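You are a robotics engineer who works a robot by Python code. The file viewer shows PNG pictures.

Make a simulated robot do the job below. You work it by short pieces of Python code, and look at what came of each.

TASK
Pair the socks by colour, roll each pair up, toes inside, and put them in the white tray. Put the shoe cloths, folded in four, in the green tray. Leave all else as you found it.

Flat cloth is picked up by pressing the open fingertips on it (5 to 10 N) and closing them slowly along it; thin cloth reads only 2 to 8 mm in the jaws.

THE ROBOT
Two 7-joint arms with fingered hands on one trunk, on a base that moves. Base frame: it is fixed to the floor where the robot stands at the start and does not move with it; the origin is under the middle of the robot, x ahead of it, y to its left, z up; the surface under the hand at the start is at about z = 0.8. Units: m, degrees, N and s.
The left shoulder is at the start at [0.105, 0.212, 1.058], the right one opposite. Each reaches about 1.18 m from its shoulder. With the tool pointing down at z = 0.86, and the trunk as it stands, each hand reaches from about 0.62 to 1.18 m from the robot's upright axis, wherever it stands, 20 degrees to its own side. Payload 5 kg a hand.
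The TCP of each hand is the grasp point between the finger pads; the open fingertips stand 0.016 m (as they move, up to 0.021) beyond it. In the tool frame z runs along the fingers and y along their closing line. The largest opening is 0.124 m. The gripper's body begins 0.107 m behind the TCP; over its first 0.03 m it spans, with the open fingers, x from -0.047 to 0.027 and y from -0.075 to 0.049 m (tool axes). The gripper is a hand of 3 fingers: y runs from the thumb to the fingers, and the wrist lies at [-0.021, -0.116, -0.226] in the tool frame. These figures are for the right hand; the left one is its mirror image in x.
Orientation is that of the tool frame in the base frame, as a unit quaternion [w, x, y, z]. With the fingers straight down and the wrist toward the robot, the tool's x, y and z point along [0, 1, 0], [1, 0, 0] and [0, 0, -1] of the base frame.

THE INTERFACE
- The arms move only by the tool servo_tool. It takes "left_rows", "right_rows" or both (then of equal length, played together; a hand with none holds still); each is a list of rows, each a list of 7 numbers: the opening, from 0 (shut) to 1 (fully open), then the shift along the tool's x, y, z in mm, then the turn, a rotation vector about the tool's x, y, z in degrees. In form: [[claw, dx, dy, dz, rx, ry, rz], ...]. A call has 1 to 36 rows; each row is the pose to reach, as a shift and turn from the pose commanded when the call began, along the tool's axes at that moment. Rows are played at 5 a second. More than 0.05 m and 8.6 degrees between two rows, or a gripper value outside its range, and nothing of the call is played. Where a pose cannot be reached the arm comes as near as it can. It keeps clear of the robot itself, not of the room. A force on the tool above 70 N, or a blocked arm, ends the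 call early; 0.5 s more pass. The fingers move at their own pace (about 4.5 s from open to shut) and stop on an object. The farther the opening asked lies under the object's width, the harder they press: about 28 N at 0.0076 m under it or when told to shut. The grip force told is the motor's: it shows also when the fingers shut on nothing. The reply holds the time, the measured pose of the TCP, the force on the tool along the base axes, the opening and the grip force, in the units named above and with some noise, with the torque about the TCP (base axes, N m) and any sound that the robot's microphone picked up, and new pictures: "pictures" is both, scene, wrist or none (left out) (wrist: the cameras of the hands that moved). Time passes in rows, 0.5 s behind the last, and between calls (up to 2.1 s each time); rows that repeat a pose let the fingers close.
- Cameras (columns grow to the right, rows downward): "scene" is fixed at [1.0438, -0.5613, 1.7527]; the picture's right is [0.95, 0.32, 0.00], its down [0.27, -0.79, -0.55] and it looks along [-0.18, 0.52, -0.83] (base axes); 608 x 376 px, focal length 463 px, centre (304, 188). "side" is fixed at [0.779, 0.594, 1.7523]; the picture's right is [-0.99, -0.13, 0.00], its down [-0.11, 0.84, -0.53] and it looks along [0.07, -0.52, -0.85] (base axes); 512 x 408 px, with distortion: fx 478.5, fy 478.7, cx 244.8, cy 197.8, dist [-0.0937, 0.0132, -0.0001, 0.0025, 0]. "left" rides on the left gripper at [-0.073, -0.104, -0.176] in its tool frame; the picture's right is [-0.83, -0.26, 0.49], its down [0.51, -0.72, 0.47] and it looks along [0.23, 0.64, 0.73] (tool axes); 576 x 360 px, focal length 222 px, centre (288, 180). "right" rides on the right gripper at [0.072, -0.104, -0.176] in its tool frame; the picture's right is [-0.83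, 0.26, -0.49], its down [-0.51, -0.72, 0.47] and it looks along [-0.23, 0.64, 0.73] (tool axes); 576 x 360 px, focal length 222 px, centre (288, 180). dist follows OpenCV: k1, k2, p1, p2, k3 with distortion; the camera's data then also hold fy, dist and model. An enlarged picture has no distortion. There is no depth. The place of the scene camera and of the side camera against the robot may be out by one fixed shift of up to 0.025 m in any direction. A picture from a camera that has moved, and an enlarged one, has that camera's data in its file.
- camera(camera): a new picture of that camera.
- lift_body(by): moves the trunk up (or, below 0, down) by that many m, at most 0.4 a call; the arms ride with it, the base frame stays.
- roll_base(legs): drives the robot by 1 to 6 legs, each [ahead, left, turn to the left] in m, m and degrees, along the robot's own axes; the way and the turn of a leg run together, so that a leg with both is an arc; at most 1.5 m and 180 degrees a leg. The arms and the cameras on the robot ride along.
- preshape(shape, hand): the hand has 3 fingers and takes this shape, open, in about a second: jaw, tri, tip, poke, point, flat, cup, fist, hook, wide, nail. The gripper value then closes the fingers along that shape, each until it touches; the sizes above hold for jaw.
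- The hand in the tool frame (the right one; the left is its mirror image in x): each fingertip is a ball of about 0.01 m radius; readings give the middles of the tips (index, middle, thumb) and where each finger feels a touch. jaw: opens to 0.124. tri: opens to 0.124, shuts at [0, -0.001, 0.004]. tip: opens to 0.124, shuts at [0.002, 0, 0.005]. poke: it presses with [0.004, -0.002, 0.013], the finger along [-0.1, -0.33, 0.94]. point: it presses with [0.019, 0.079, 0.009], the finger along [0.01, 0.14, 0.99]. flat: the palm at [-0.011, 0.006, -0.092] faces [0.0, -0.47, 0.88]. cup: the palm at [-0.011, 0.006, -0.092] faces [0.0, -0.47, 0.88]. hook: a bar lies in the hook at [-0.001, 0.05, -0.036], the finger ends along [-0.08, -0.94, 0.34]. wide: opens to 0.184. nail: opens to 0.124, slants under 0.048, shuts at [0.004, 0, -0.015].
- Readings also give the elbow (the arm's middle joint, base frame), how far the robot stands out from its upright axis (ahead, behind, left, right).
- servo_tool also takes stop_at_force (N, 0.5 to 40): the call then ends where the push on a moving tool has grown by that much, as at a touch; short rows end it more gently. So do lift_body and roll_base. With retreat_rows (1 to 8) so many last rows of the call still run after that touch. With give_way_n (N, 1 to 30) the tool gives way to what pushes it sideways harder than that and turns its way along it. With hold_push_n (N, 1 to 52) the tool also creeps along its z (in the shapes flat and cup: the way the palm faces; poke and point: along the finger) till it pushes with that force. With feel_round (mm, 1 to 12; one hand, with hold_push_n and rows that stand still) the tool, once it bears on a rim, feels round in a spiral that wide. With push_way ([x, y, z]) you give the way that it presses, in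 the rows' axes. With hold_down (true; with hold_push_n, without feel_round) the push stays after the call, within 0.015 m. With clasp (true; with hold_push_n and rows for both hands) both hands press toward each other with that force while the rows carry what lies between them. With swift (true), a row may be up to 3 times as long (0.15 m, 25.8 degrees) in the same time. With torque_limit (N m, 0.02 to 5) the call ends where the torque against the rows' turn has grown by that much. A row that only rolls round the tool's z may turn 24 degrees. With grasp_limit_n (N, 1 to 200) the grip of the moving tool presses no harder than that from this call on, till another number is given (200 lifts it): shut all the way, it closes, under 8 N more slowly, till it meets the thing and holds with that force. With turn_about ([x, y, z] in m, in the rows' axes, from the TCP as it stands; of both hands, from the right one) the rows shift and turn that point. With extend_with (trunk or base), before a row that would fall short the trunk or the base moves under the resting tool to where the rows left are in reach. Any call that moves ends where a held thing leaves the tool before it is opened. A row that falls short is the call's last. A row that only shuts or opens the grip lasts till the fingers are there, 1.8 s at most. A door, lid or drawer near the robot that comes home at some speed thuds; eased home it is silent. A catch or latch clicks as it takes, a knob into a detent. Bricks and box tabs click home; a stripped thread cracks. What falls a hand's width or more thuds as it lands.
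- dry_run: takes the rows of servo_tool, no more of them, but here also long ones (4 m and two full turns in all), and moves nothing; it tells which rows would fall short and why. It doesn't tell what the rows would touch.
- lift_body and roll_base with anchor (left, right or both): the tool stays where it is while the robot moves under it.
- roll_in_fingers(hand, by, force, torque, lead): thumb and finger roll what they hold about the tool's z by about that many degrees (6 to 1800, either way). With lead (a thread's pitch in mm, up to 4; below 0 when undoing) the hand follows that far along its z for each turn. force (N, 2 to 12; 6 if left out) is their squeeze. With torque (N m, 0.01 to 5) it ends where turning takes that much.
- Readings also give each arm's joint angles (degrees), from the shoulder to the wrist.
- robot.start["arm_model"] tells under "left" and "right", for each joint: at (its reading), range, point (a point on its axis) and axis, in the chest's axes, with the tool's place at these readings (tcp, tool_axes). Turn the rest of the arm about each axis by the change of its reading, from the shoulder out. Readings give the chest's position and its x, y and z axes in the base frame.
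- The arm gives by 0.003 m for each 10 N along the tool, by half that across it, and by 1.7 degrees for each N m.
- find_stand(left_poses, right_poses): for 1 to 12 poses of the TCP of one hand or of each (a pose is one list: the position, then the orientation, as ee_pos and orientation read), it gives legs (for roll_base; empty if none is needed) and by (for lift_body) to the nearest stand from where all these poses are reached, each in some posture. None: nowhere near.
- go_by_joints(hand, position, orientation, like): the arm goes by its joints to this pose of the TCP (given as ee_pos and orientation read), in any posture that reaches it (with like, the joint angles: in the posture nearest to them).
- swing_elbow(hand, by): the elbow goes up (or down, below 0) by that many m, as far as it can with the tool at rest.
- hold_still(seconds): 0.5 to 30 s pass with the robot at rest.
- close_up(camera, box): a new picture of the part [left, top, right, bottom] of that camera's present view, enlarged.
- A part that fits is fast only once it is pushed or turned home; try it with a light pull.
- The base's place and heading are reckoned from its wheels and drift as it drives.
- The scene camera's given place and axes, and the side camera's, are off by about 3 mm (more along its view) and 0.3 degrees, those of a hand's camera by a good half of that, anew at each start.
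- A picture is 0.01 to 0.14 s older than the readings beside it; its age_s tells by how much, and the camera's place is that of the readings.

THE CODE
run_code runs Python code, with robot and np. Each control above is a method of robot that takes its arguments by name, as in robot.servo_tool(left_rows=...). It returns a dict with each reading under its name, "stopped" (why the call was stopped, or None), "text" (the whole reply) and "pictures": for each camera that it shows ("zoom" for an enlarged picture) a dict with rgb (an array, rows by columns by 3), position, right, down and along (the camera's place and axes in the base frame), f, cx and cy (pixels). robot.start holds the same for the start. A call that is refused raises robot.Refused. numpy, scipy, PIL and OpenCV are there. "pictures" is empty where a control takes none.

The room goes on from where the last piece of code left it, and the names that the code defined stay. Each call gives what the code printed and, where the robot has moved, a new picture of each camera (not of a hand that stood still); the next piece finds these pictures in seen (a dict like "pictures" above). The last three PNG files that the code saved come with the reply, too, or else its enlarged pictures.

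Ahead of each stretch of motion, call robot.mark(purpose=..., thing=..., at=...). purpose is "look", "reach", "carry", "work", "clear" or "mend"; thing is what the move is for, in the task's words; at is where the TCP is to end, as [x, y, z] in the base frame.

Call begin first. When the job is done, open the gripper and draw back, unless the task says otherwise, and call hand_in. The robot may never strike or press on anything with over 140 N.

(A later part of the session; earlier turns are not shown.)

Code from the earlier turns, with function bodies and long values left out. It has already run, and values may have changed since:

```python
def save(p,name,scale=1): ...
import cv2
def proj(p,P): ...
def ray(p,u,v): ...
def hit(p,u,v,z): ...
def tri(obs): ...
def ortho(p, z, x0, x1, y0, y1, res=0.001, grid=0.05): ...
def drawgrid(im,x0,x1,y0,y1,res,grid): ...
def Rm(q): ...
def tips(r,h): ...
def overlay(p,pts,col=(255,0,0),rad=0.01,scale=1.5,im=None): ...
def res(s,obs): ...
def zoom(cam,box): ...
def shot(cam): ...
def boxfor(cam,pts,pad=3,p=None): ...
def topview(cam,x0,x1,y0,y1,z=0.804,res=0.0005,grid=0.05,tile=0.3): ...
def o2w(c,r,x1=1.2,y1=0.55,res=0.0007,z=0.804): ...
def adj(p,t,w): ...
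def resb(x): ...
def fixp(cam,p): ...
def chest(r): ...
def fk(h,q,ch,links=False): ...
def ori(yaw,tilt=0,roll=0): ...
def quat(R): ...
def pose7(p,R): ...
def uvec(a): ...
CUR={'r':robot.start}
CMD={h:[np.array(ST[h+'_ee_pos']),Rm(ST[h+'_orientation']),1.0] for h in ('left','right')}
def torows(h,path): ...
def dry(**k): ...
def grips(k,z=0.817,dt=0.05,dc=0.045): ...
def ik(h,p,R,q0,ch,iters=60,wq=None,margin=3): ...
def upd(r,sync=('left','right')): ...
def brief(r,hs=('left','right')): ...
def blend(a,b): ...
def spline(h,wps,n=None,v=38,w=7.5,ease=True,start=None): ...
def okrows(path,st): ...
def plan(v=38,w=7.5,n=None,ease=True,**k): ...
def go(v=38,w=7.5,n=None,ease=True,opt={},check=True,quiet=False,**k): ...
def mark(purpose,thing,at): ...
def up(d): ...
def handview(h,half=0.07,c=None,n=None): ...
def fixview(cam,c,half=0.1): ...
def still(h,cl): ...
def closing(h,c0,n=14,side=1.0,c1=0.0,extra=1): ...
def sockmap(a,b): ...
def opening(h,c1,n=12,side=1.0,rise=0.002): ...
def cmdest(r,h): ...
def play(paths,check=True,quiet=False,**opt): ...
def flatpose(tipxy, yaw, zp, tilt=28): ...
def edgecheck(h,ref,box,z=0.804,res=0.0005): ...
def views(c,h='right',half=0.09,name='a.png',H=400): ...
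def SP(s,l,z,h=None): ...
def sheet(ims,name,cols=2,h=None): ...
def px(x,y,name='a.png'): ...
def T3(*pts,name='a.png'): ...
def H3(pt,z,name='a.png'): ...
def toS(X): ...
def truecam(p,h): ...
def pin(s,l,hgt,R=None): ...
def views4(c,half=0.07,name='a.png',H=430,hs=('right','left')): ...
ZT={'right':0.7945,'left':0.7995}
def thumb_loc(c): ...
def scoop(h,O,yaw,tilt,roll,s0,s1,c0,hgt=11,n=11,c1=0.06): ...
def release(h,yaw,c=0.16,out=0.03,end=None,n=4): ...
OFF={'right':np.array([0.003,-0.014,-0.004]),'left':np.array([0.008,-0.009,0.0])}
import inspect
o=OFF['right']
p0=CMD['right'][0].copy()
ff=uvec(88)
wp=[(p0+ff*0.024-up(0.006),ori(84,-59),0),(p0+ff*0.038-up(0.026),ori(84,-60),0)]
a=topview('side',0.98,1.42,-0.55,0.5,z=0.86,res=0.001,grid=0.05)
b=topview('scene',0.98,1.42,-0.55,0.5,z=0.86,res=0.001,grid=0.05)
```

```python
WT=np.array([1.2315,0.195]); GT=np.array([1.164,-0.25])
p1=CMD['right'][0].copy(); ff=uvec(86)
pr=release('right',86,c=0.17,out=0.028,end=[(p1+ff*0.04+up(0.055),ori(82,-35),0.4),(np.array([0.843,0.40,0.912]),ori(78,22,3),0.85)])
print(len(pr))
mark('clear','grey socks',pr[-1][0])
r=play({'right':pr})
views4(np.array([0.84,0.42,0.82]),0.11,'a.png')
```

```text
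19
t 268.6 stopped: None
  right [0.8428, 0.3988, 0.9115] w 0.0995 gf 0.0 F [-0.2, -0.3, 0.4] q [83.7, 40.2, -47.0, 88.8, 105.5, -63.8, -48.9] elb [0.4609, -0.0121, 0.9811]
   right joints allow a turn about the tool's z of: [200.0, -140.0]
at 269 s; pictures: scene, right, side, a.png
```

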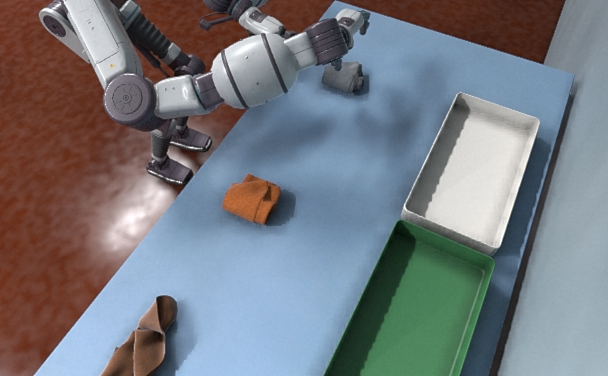

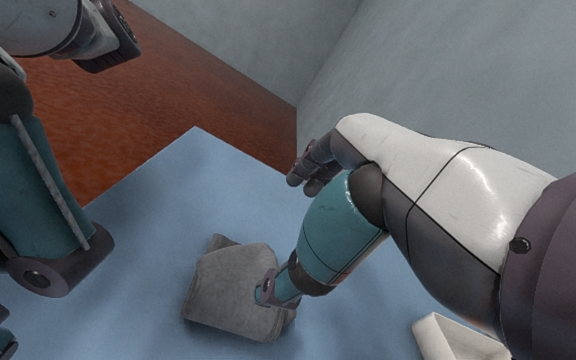

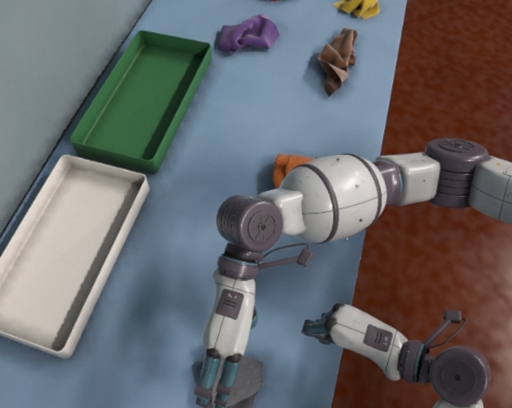

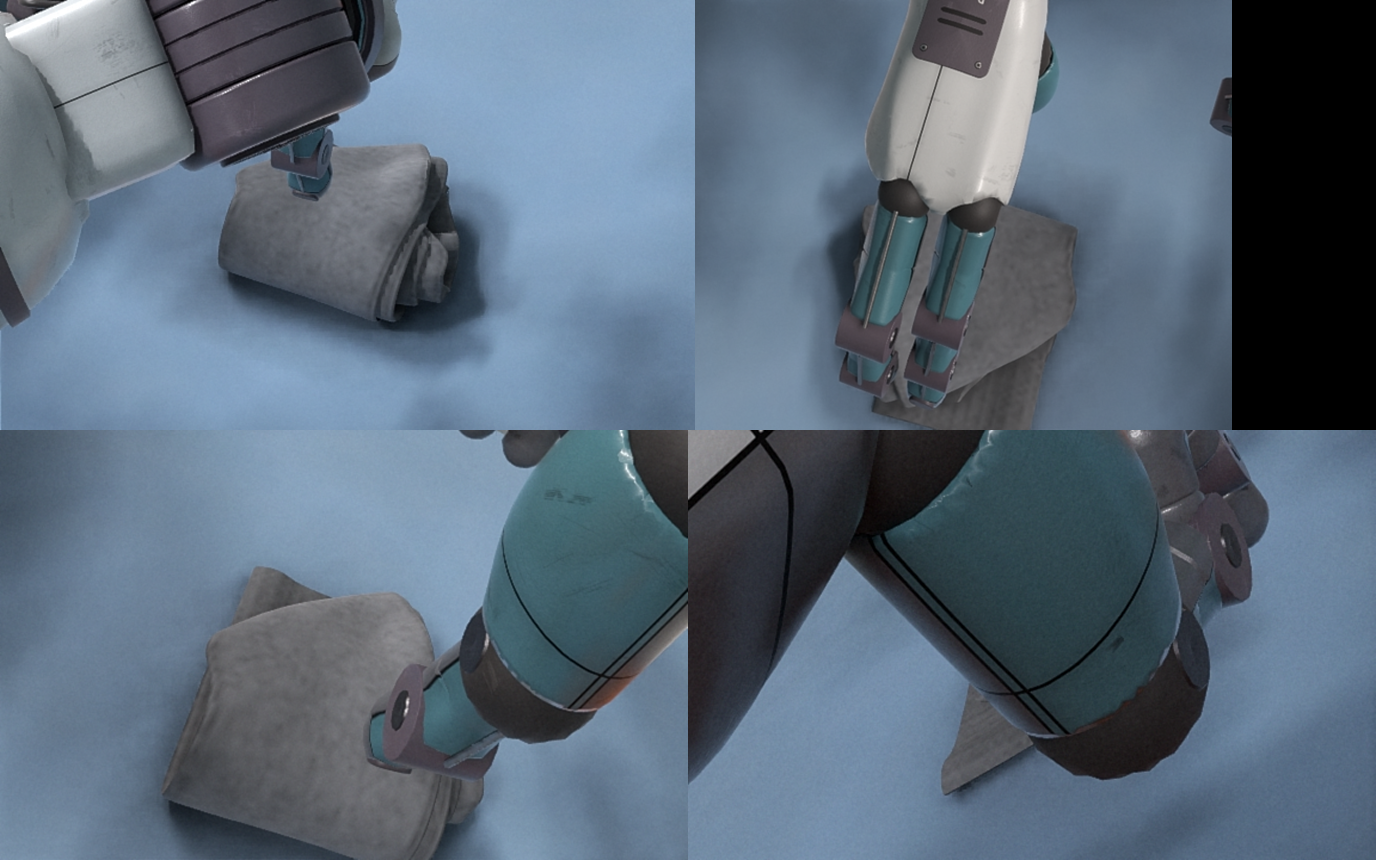

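```python
o=OFF['right']
for z in (0.812,0.822,0.832): print(z,'rear in',H3((220,262),z),H3((1076,228),z),H3((164,792),z-0.004)-o,'| rear out',H3((378,320),z))
for z in (0.825,0.835,0.845): print(z,'front tip',H3((420,145),z),H3((395,594),z-0.004)-o,'| front in',H3((1072,322),z),H3((210,636),z-0.004)-o)
print('cuff',H3((256,568),0.798)-o,H3((873,412),0.802))
r=CUR['r']; ch=chest(r); print(ch)
print(tips(r,'right'))
print([thumb_loc(c) for c in (1,0.8,0.5,0.2,0)])
a=topview('side',0.74,0.94,0.3,0.52,z=0.825,grid=0.05); b=topview('scene',0.74,0.94,0.3,0.52,z=0.825,grid=0.05)
save(np.hstack([a,b]),'b.png')
```

```text
0.812 rear in [0.7864 0.3741 0.812 ] [0.7867 0.3697 0.812 ] [0.7856 0.3885 0.812 ] | rear out [0.8732 0.3599 0.812 ]
0.822 rear in [0.7893 0.3639 0.822 ] [0.7868 0.3719 0.822 ] [0.7839 0.3839 0.822 ] | rear out [0.8752 0.3499 0.822 ]
0.832 rear in [0.7922 0.3537 0.832 ] [0.7869 0.3742 0.832 ] [0.7822 0.3793 0.832 ] | rear out [0.8772 0.3398 0.832 ]
0.825 front tip [0.8623 0.4756 0.825 ] [0.8673 0.4896 0.825 ] | front in [0.7834 0.42   0.825 ] [0.7845 0.4404 0.825 ]
0.835 front tip [0.8645 0.4642 0.835 ] [0.8618 0.4802 0.835 ] | front in [0.7835 0.4218 0.835 ] [0.7827 0.4332 0.835 ]
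0.845 front tip [0.8666 0.4527 0.845 ] [0.8563 0.4707 0.845 ] | front in [0.7836 0.4235 0.845 ] [0.781 0.426 0.845]
cuff [0.8014 0.5004 0.802 ] [0.8804 0.4739 0.802 ]
(array([0.1237, 0.4889, 1.2011]), array([[ 8.606e-01,  1.100e-03,  5.092e-01],
       [-1.000e-03,  1.000e+00, -5.000e-04],
       [-5.092e-01, -1.000e-04,  8.606e-01]]))
[[0.84621028 0.45621589 0.92994927]
 [0.8697677  0.45297843 0.92832235]
 [0.83179527 0.34434846 0.88590672]]
[array([ 0.    , -0.0725,  0.004 ]), array([ 0.    , -0.0601,  0.004 ]), array([ 0.    , -0.0415,  0.004 ]), array([ 0.    , -0.0229,  0.004 ]), array([ 0.    , -0.0105,  0.004 ])]
at 269 s; pictures: b.png
```

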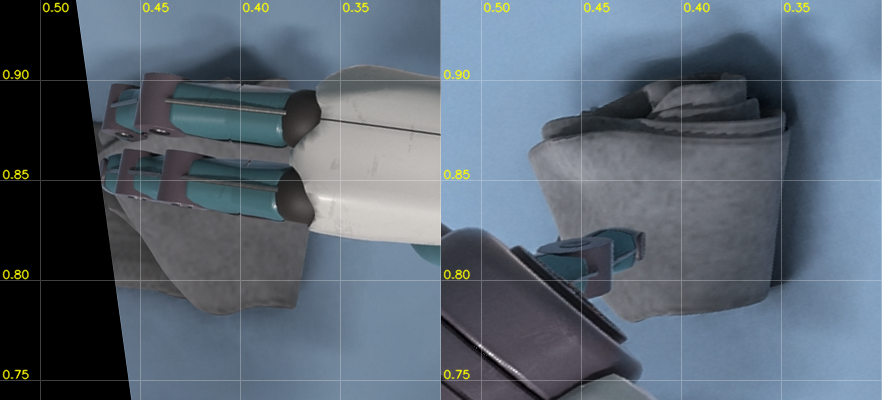

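```python
tp=tips(CUR['r'],'right')
ims=[]
for cam,c in (('side',tp[0]),('scene',tp[2])):
    p=fixview(cam,c,0.05); im=p['rgb'].copy()
    for t in tp:
        for d,col in ((np.zeros(3),(255,255,0)),(OFF['right'],(255,0,0))):
            u,v,z=proj(p,t-d); cv2.circle(im,(int(u),int(v)),int(0.01*p['f']/z),col,1)
    ims.append(im)
sheet(ims,'b.png',h=450)
```

```text
at 269 s; pictures: b.png
```

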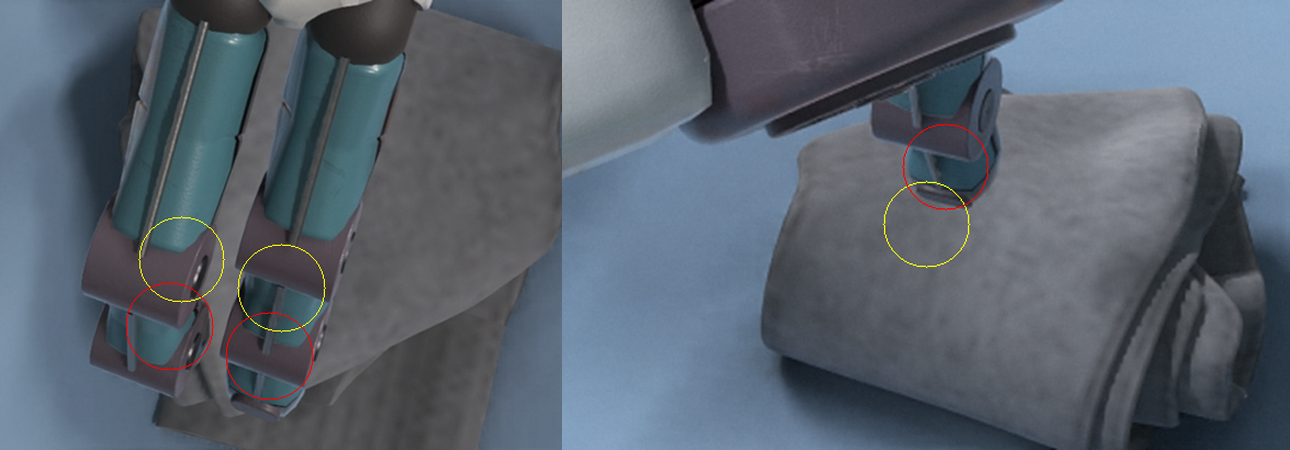

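```python
def twotip(h,O,yaw,st,ht,sf,hf,roll=0):
    """pose with thumb ball at (st,ht) and finger balls at (sf,hf), mm along yaw from O / above table"""
    d=np.hypot(sf-st,hf-ht); c=max(0,(d-21)/124); t=np.degrees(np.arctan2(hf-ht,sf-st)); R=ori(yaw,t,roll)
    P=np.array([O[0]+OFF[h][0],O[1]+OFF[h][1],ZT[h]+ht/1000])+uvec(yaw)*st/1000
    return (P-R@thumb_loc(c),R,c)
O=np.array([0.842,0.364])
k0=twotip('right',O,80,-20,10.8,62,40,3)
pre=twotip('right',O,80,-26,40,64,75,3)
p=spline('right',[pre,k0],v=22)
rows=[twotip('right',O,80,s,10.5,sf,hf,3) for s,sf,hf in zip(np.linspace(-20,34,14)[1:],np.linspace(62,58,14)[1:],np.linspace(37,27,14)[1:])]
rows+=[(rows[-1][0],rows[-1][1],0.0)]*2
print(len(p),[round(a[2],2) for a in p],[round(a[2],2) for a in rows],rows[-1][0])
mark('reach','grey sock roll',rows[-1][0])
r=play({'right':p+rows})
views4(np.array([0.84,0.42,0.82]),0.10,'a.png')
```

```text
8 [np.float64(0.84), np.float64(0.8), np.float64(0.74), np.float64(0.68), np.float64(0.62), np.float64(0.57), np.float64(0.54), np.float64(0.53)] [np.float64(0.49), np.float64(0.45), np.float64(0.42), np.float64(0.38), np.float64(0.35), np.float64(0.31), np.float64(0.27), np.float64(0.24), np.float64(0.2), np.float64(0.17), np.float64(0.13), np.float64(0.1), np.float64(0.07), 0.0, 0.0] [0.84980101 0.39203618 0.81654165]
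t 274.1 stopped: None
  right [0.8497, 0.3918, 0.8184] w 0.0127 gf 28.3 F [-0.7, -0.8, 4.3] q [72.9, 36.2, -40.9, 78.9, 116.6, -62.8, -70.3] elb [0.4301, 0.013, 0.9132]
   left_mean force: [0.38, -0.58, -0.15] | right_mean force: [-0.29, -0.97, 4.15] | right joints allow a turn about the tool's z of: [50.0, -120.0]
at 275 s; pictures: scene, right, side, a.png
```

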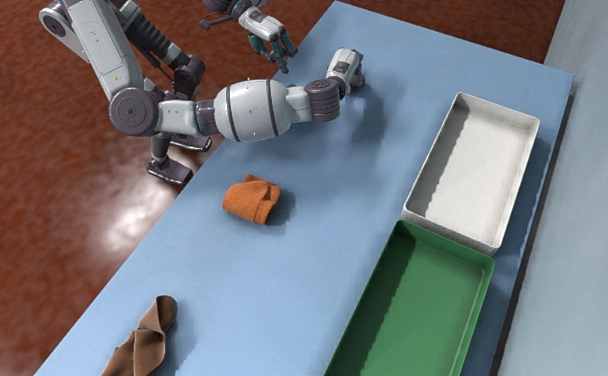

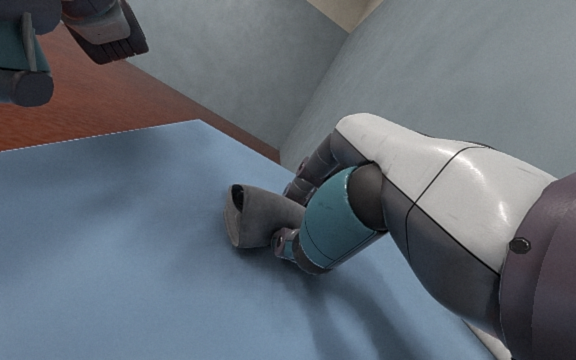

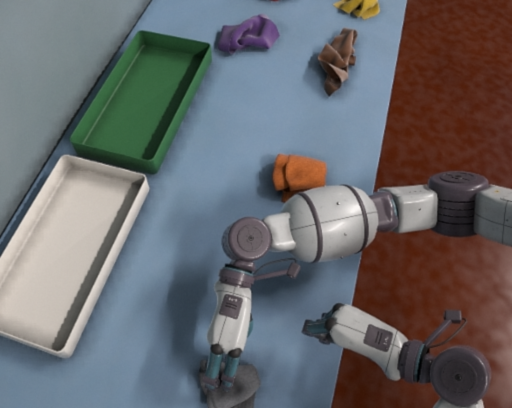

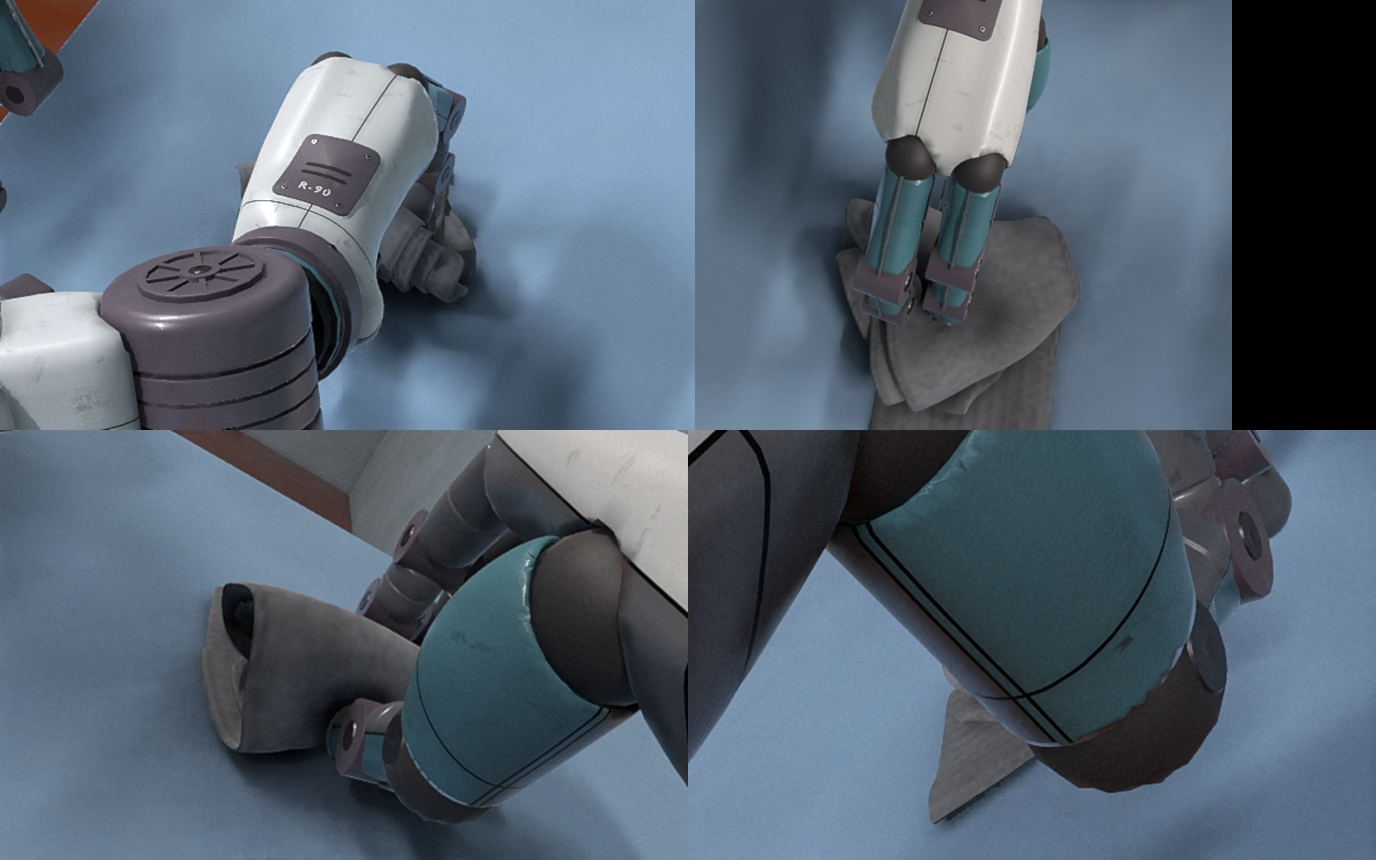

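```python
p0=CMD['right'][0].copy()
wr=[(p0+np.array([0.005,0.012,0.06]),ori(74,32,3),0),(np.array([0.96,0.43,0.96]),ori(40,30,0),0),(np.array([1.15,0.44,0.97]),ori(-9,30,0),0)]
wl=[(np.array([0.68,0.42,0.95]),ori(-15,22),1.0),(np.array([0.76,0.74,1.0]),ori(-10,12),1.0)]
P=plan(v=34,right=wr,left=wl); print(len(P['right']))
mark('carry','grey sock roll',wr[-1][0])
r=play(P)
sheet([shot('scene'),shot('side'),handview('right',0.1,CMD['right'][0]-up(0.03)),fixview('scene',CMD['right'][0]-up(0.03),0.1)],'a.png',h=400)
```

```text
16
t 278.2 stopped: None
  right [1.1496, 0.4409, 0.9704] w 0.0081 gf 27.8 F [0.2, -0.4, 0.0] q [92.8, 9.4, -44.6, 64.2, -2.5, -59.8, 50.0] elb [0.5741, 0.2229, 0.991]
  left [0.7603, 0.7396, 0.999] w 0.0 gf 0.0 F [0.1, -0.4, 0.2] q [75.4, 59.9, -35.2, 127.2, 47.7, -76.6, 42.2] elb [0.344, 1.1039, 1.029]
   left joints allow a turn about the tool's z of: [220.0, -110.0] | right joints allow a turn about the tool's z of: [70.0, -100.0]
at 279 s; pictures: scene, right, left, side, a.png
```

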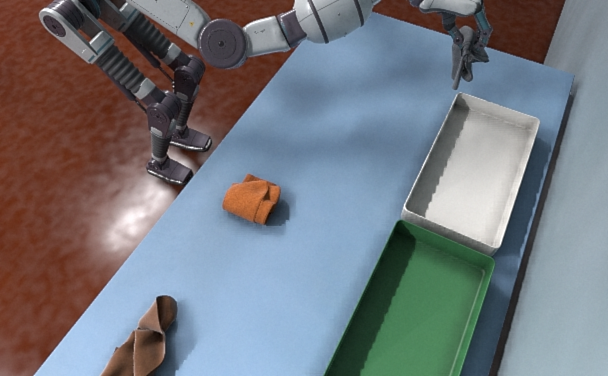

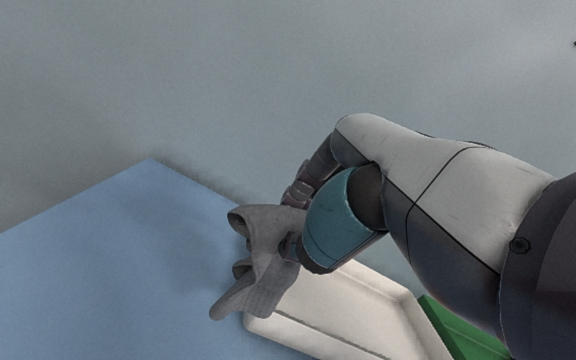

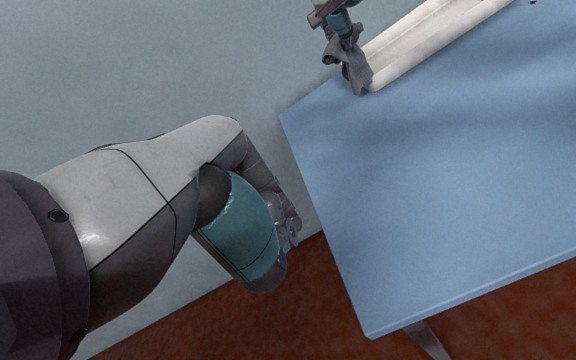

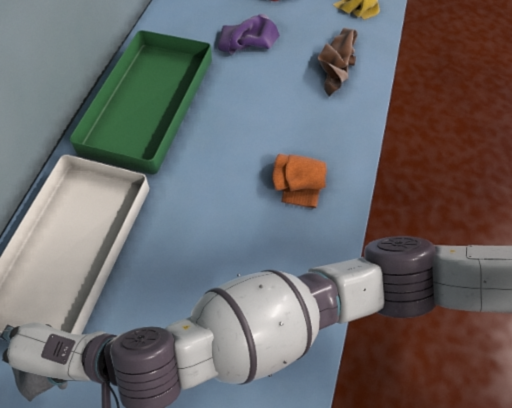

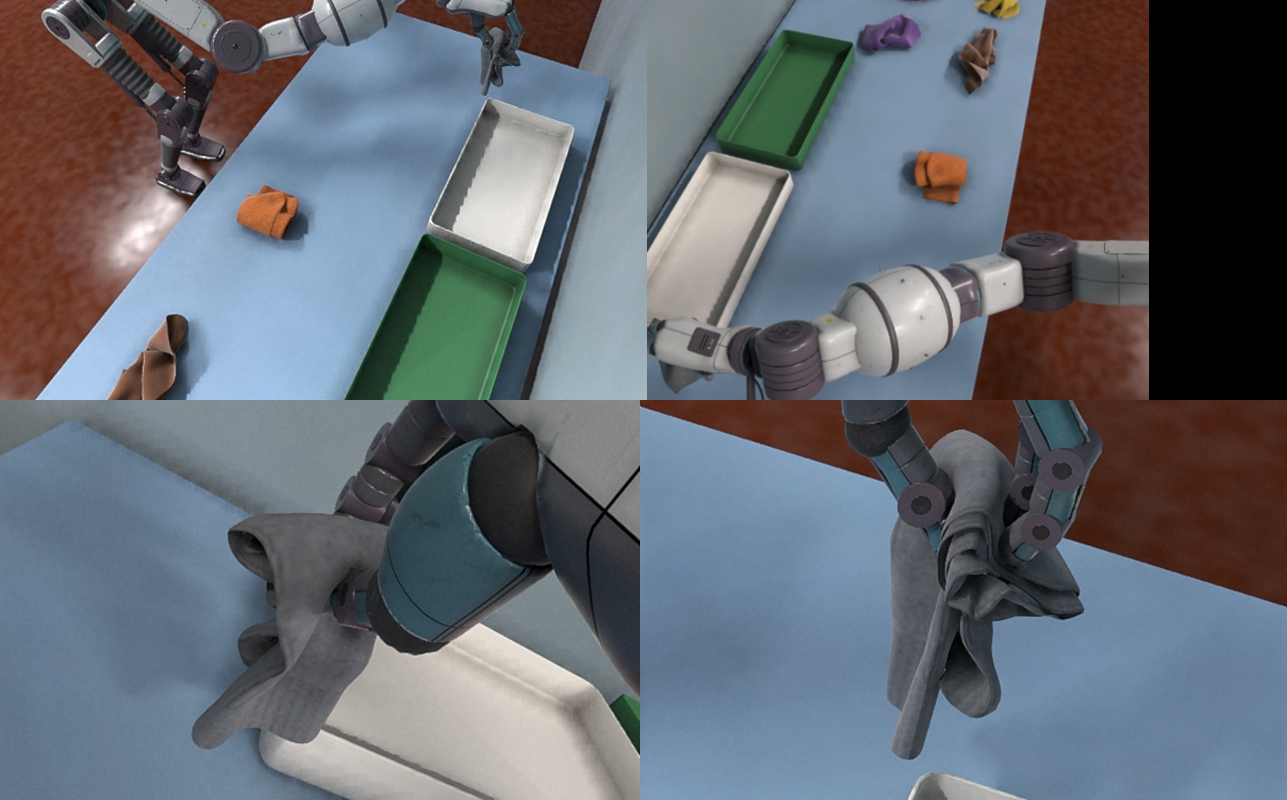

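```python
tu=np.array([0.153,0.988,0]); tw=np.array([0.988,-0.153,0])
def WP(u,w,z,C=WT): return np.array([C[0],C[1],z])+tu*u+tw*w
r=CUR['r']; ch=chest(r); q=np.array(r['right_joint angles'])
for dxy in ((0.11,-0.15),(0.13,-0.15)):
    ch2=(ch[0]+np.array([*dxy,0]),ch[1])
    for p,R in ((WP(0.08,0.075,0.90),ori(-9,30)),(WP(0.08,0.03,0.82),ori(-9,25)),(np.array([0.75,-0.09,0.817]),ori(84,33,3)),(WP(-0.09,0.075,0.90),ori(-9,30))):
        o=ik('right',p,R,q,ch2); print(dxy,p.round(3),[np.round(a,3) for a in o])
print(WP(0.08,0.075,0.9))
```

```text
(0.11, -0.15) [1.318 0.263 0.9  ] [array([ 95.428,   5.355, -45.226,  44.303,  -4.789, -45.083,  52.376]), np.float64(0.0), np.float64(0.006), array([[0.251, 0.211, 1.191],
       [0.251, 0.127, 1.191],
       [0.38 , 0.113, 1.13 ],
       [0.695, 0.107, 1.01 ],
       [0.835, 0.147, 1.001],
       [1.104, 0.275, 1.037],
       [1.154, 0.267, 1.016]])]
(0.11, -0.15) [1.273 0.269 0.82 ] [array([ 89.056,   7.202, -45.882,  50.558,  -3.742, -48.856,  52.956]), np.float64(0.0), np.float64(0.002), array([[0.251, 0.211, 1.191],
       [0.251, 0.127, 1.191],
       [0.372, 0.109, 1.116],
       [0.671, 0.092, 0.962],
       [0.809, 0.139, 0.948],
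       [1.072, 0.28 , 0.975],
       [1.12 , 0.272, 0.95 ]])]
(0.11, -0.15) [ 0.75  -0.09   0.817] [array([ 47.861,  72.155, -29.712,  87.205, 145.186, -77.047, -95.529]), np.float64(0.0), np.float64(0.041), array([[ 0.251,  0.211,  1.191],
       [ 0.251,  0.127,  1.191],
       [ 0.264, -0.01 ,  1.149],
       [ 0.329, -0.323,  1.044],
       [ 0.468, -0.343,  1.004],
       [ 0.76 , -0.311,  0.942],
       [ 0.763, -0.26 ,  0.923]])]
(0.11, -0.15) [1.292 0.095 0.9  ] [array([ 89.994,  20.573, -41.88 ,  57.46 ,   5.95 , -43.957,  43.456]), np.float64(0.0), np.float64(0.018), array([[ 0.251,  0.211,  1.191],
       [ 0.251,  0.127,  1.191],
       [ 0.367,  0.076,  1.122],
       [ 0.657, -0.019,  0.981],
       [ 0.801,  0.006,  0.982],
       [ 1.078,  0.107,  1.037],
       [ 1.128,  0.099,  1.016]])]
(0.13, -0.15) [1.318 0.263 0.9  ] [array([ 92.813,   7.637, -45.198,  51.504,  -4.825, -48.855,  52.434]), np.float64(0.0), np.float64(0.001), array([[0.271, 0.211, 1.191],
       [0.271, 0.127, 1.191],
       [0.397, 0.108, 1.124],
       [0.705, 0.088, 0.99 ],
       [0.843, 0.135, 0.988],
       [1.104, 0.275, 1.037],
       [1.154, 0.267, 1.016]])]
(0.13, -0.15) [1.273 0.269 0.82 ] [array([ 86.704,   9.176, -45.872,  56.772,  -3.972, -52.055,  53.244]), np.float64(0.0), np.float64(0.001), array([[0.271, 0.211, 1.191],
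       [0.271, 0.127, 1.191],
       [0.388, 0.104, 1.112],
       [0.68 , 0.076, 0.946],
       [0.816, 0.128, 0.937],
       [1.072, 0.28 , 0.975],
       [1.12 , 0.272, 0.95 ]])]
(0.13, -0.15) [ 0.75  -0.09   0.817] [array([ 43.893,  74.907, -28.553,  89.904, 147.583, -75.327, -97.561]), np.float64(0.0), np.float64(0.003), array([[ 0.271,  0.211,  1.191],
       [ 0.271,  0.127,  1.191],
       [ 0.279, -0.012,  1.154],
       [ 0.334, -0.331,  1.061],
       [ 0.471, -0.348,  1.016],
       [ 0.76 , -0.311,  0.942],
       [ 0.763, -0.26 ,  0.923]])]
(0.13, -0.15) [1.292 0.095 0.9  ] [array([ 87.728,  22.542, -41.502,  63.103,   5.606, -46.666,  44.35 ]), np.float64(0.0), np.float64(0.017), array([[ 0.271,  0.211,  1.191],
       [ 0.271,  0.127,  1.191],
       [ 0.382,  0.072,  1.119],
       [ 0.664, -0.035,  0.968],
       [ 0.806, -0.005,  0.974],
       [ 1.078,  0.107,  1.037],
       [ 1.128,  0.099,  1.016]])]
[1.31784  0.262565 0.9     ]
at 279 s; pictures: none, as the robot has not moved
```

```python
print([j['range'] for j in robot.start['arm_model']['right']['joints']] if 'joints' in robot.start['arm_model']['right'] else robot.start['arm_model']['right'])
dxy=(0.13,-0.20); ch2=(ch[0]+np.array([*dxy,0]),ch[1])
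for p,R in ((WP(0.08,0.075,0.90),ori(-9,30)),(np.array([0.75,-0.09,0.817]),ori(84,33,3))):
    o=ik('right',p,R,q,ch2); print(p.round(3),o[0].round(),o[1],o[2])
mark('carry','grey sock roll',CMD['right'][0]+np.array([*dxy,0]))
r=upd(robot.roll_base(legs=[[0.13,-0.20,0]])); brief(r); print(r['robot x, y, heading'])
def tipcheck(hs=('right',),half=0.06,name='b.png'):
    ims=[]
    for h in hs:
        tp=tips(CUR['r'],h)
        for cam in ('side','scene'):
            try: p=fixview(cam,tp.mean(0),half)
            except Exception as e: continue
            im=p['rgb'].copy()
            for t in tp:
                for d,col in ((np.zeros(3),(255,255,0)),(OFF[h],(255,0,0))):
                    u,v,z=proj(p,t-d); cv2.circle(im,(int(u),int(v)),int(0.01*p['f']/z),col,1)
            p=dict(p); p['rgb']=im; ims.append(p)
    sheet(ims,name,h=450)
tipcheck(half=0.08)
```

```text
{'at': [95.42, 59.28, -31.85, 131.05, -116.71, 103.29, -128.02], 'range': [[-66.0, 170.0], [-23.0, 147.0], [-147.0, 147.0], [2.0, 144.0], [-164.0, 164.0], [-115.0, 115.0], [-172.0, 172.0]], 'point': [[0.02, -0.128, 0.0], [0.02, -0.2117, 0.0], [0.093, -0.3351, 0.0069], [0.2766, -0.6133, 0.055], [0.2916, -0.5217, 0.1674], [0.2754, -0.2911, 0.3591], [0.3283, -0.2914, 0.3441]], 'axis': [[0.0, -1.0, 0.0], [0.0944, 0.0, -0.9955], [0.5086, -0.8597, 0.0482], [-0.7768, -0.4339, 0.4564], [-0.0539, 0.7679, 0.6383], [-0.2113, 0.616, -0.7589], [0.9622, -0.0055, -0.2724]], 'slides': [False, False, False, False, False, False, False], 'tcp': [0.504, -0.2712, 0.2494], 'tool_axes': [[0.0053, 1.0, -0.0015], [0.7966, -0.0033, 0.6045], [0.6045, -0.0044, -0.7966]]}
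[1.318 0.263 0.9  ] [ 94.   3. -46.  48.  -8. -50.  55.] 2.2197595657058757e-05 0.002534631671542681
[ 0.75  -0.09   0.817] [ 45.  74. -31.  96. 146. -70. -95.] 1.9896998108877744e-05 0.013192951959194205
t 281.6 stopped: None
  left [0.8841, 0.5442, 0.9998] w 0.0 gf 0.1 F [0.2, -0.2, 0.4] q [75.4, 59.9, -35.2, 127.3, 47.5, -76.7, 42.2] elb [0.468, 0.907, 1.029]
  right [1.2732, 0.246, 0.971] w 0.0081 gf 28.2 F [0.2, -0.3, 0.2] q [92.7, 9.4, -44.6, 64.3, -2.5, -59.8, 50.0] elb [0.6978, 0.0269, 0.991]
[0.1814, 0.2931, 0.0]
at 282 s; pictures: scene, right, left, side, b.png
```

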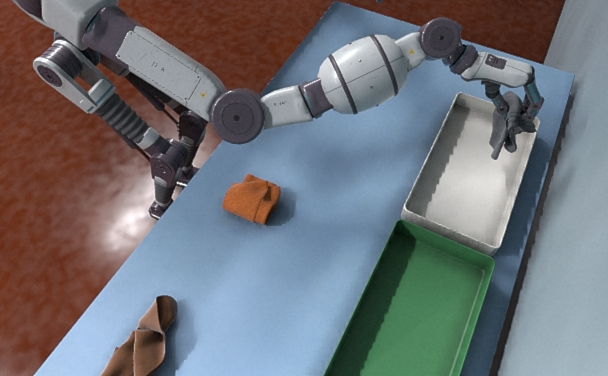

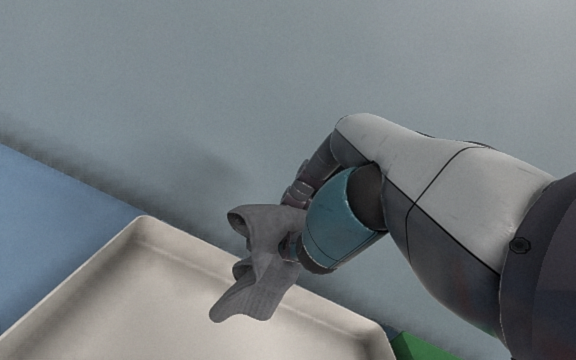

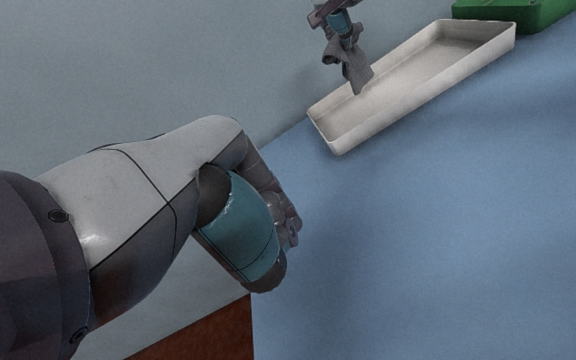

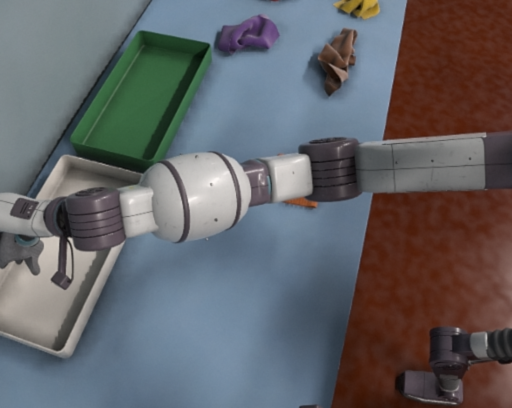

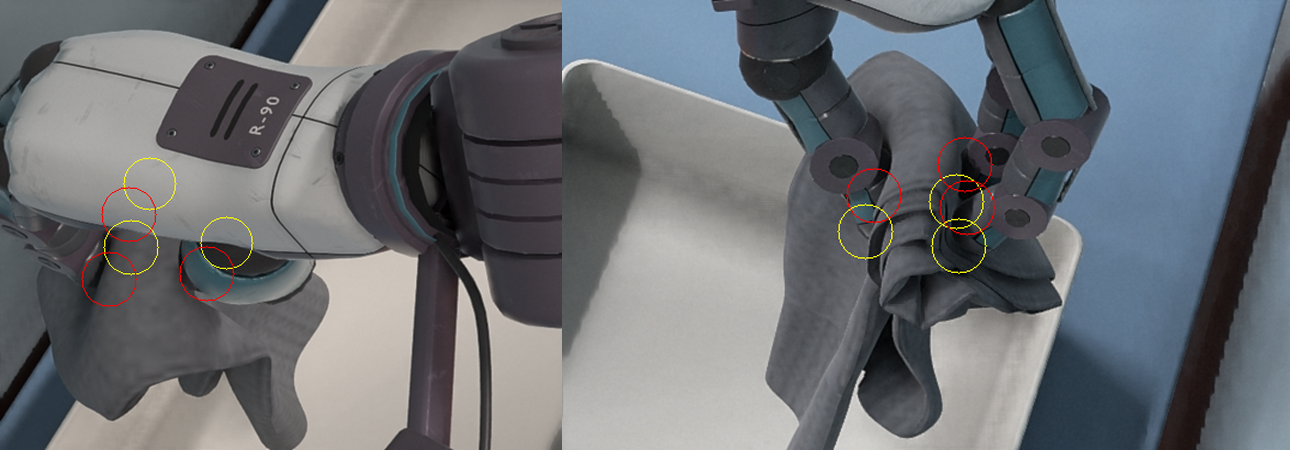

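```python
ref=topview('scene',1.05,1.42,-0.08,0.46,z=0.85,res=0.001,grid=0)
a=edgecheck('right',ref,(1.05,1.42,-0.08,0.46),z=0.846,res=0.001)
b=edgecheck('left',ref,(1.05,1.42,-0.08,0.46),z=0.85,res=0.001)
save(np.hstack([a,b]),'a.png')
```

```text
at 286 s; pictures: a.png
```

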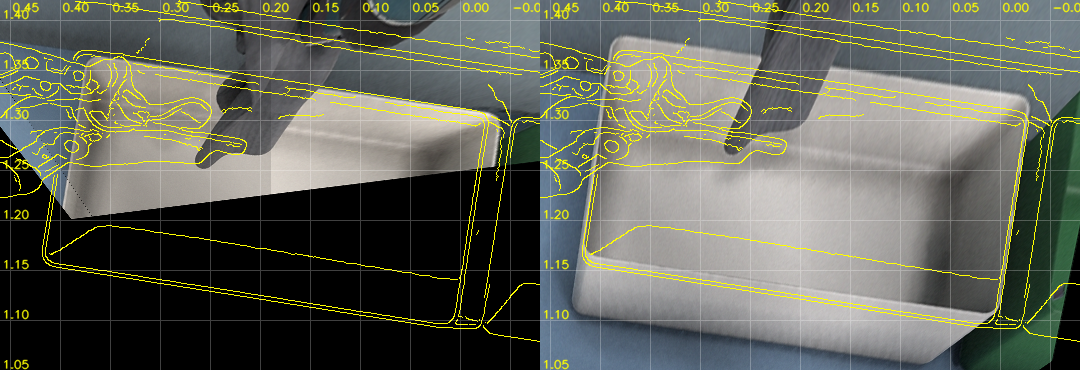

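```python
OFF['right']=np.array([-0.003,-0.010,-0.004]); o=OFF['right']*[1,1,0]
wr=[(WP(0.082,0.072,0.915)+o,ori(-9,33),0),(WP(0.082,0.066,0.89)+o,ori(-9,33),0),(WP(0.082,0.03,0.87)+o,ori(-9,31),0),(WP(0.082,0.008,0.848)+o,ori(-9,28),0),(WP(0.082,0.002,0.828)+o,ori(-9,24),0)]
mark('carry','grey sock roll',wr[-1][0])
r=go(v=16,right=wr)
views4(WP(0.085,0.03,0.82),0.1,'a.png')
```

```text
t 289.3 stopped: None
  right [1.2437, 0.2648, 0.8289] w 0.0081 gf 27.8 F [0.3, -1.2, 2.9] q [85.4, 7.2, -45.5, 60.9, -5.5, -57.7, 53.6] elb [0.671, 0.0451, 0.9371]
   right joints allow a turn about the tool's z of: [70.0, -100.0]
at 290 s; pictures: scene, right, side, a.png
```

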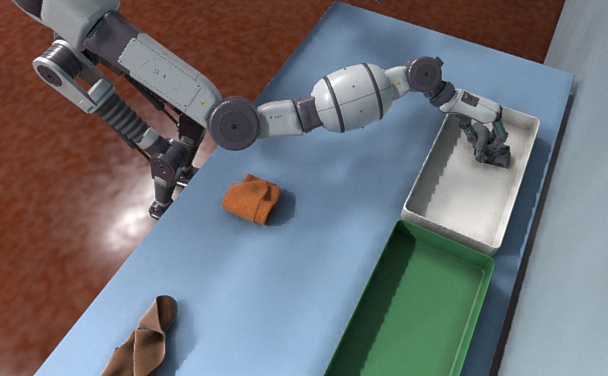

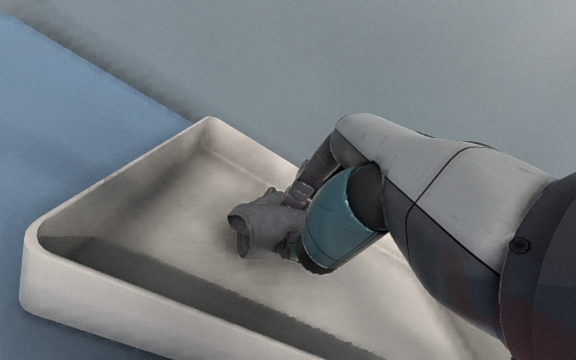

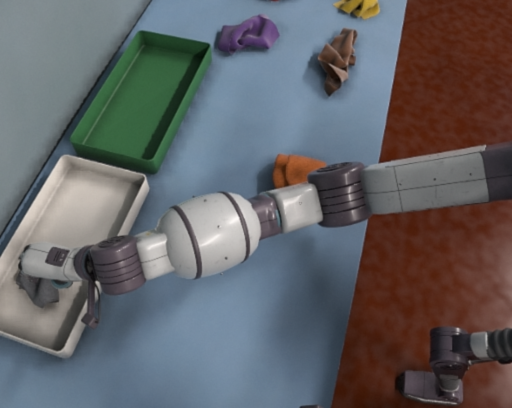

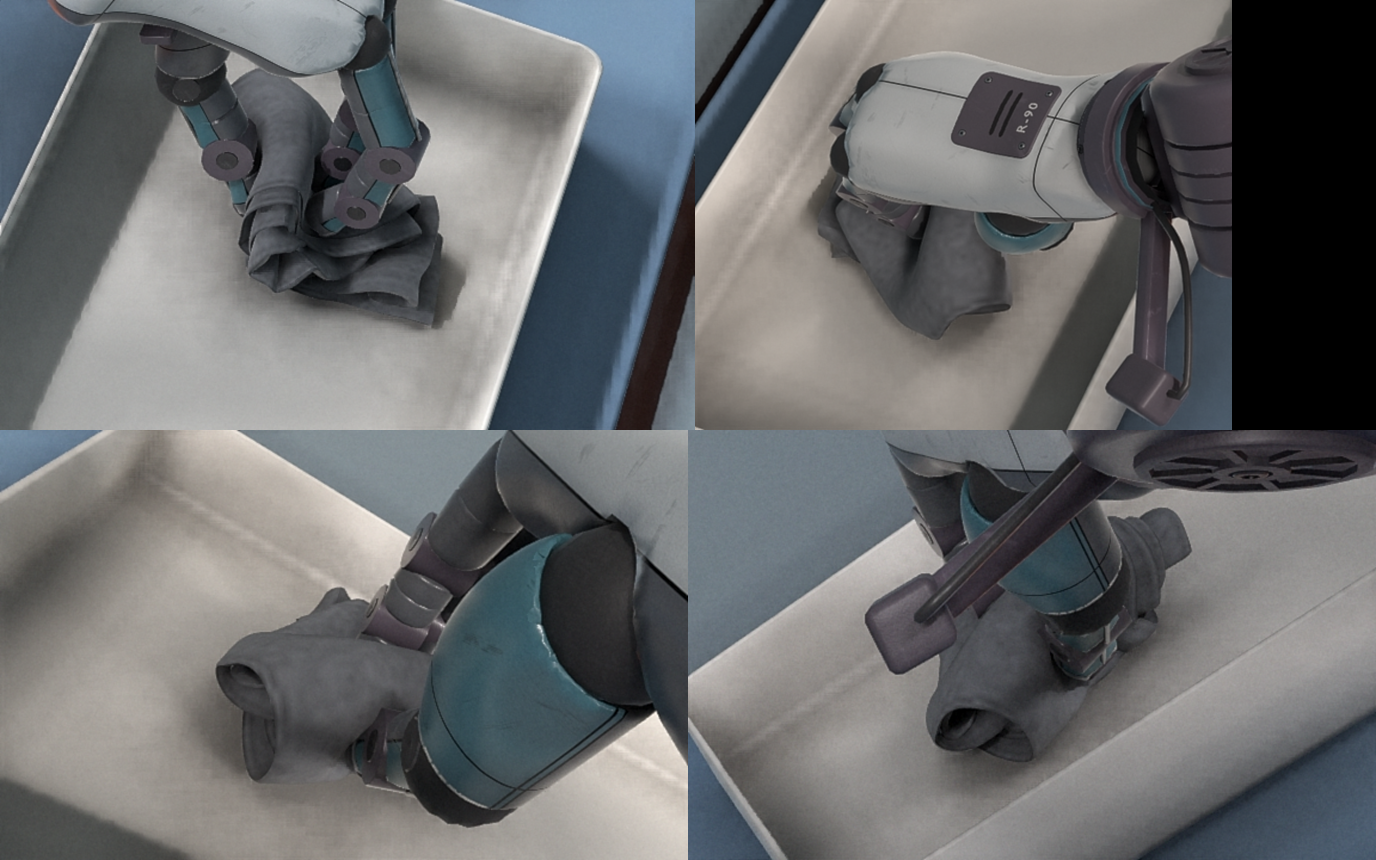

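```python
def unscoop(h,yaw,back=0.036,c1=0.48,t1=18,rise=0.006,n=8):
    p,R,_=CMD[h]; c0=0.07; T0=p+R@thumb_loc(c0); t0=np.degrees(np.arcsin(R[2,1])); out=[]
    for k in np.linspace(0,1,n+1)[1:]:
        c=c0+(c1-c0)*k; Rk=ori(yaw,t0+(t1-t0)*k)
        out.append((T0-uvec(yaw)*back*k+up(0.001+rise*k)-Rk@thumb_loc(c),Rk,c))
    return out
a=unscoop('right',-9)
Oo=np.array([0.752,-0.113])
pre=twotip('right',Oo,84,-28,62,64,100,3)
b=spline('right',[(a[-1][0]+np.array([-0.012,0,0.06]),ori(-7,18),0.56),(np.array([1.10,0.2,0.94]),ori(12,18),0.62),(np.array([0.87,0.0,0.93]),ori(58,20,2),0.64),pre],start=a[-1],v=36)
print(len(a),len(b),pre[0],pre[2])
mark('clear','grey sock roll',a[-1][0]+up(0.06))
r=play({'right':a+b[:4]},quiet=True) if False else None
r=play({'right':a+b})
sheet([fixview('scene',WP(0.085,0.02,0.82),0.08),fixview('side',WP(0.085,0.02,0.82),0.08),handview('right',0.1,[0.75,-0.07,0.82]),fixview('side',[0.75,-0.07,0.82],0.1)],'a.png',h=420)
tipcheck()
```

```text
8 21 [ 0.75093031 -0.10663708  0.87919198] 0.6333785250406003
t 295.9 stopped: None
  right [0.7515, -0.1069, 0.8795] w 0.0775 gf 0.1 F [0.3, -0.1, 0.4] q [38.3, 69.0, -7.7, 100.4, 127.4, -78.4, -75.2] elb [0.3249, -0.365, 1.0221]
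   right joints allow a turn about the tool's z of: [270.0, -120.0]
at 296 s; pictures: scene, right, side, a.png, b.png
```

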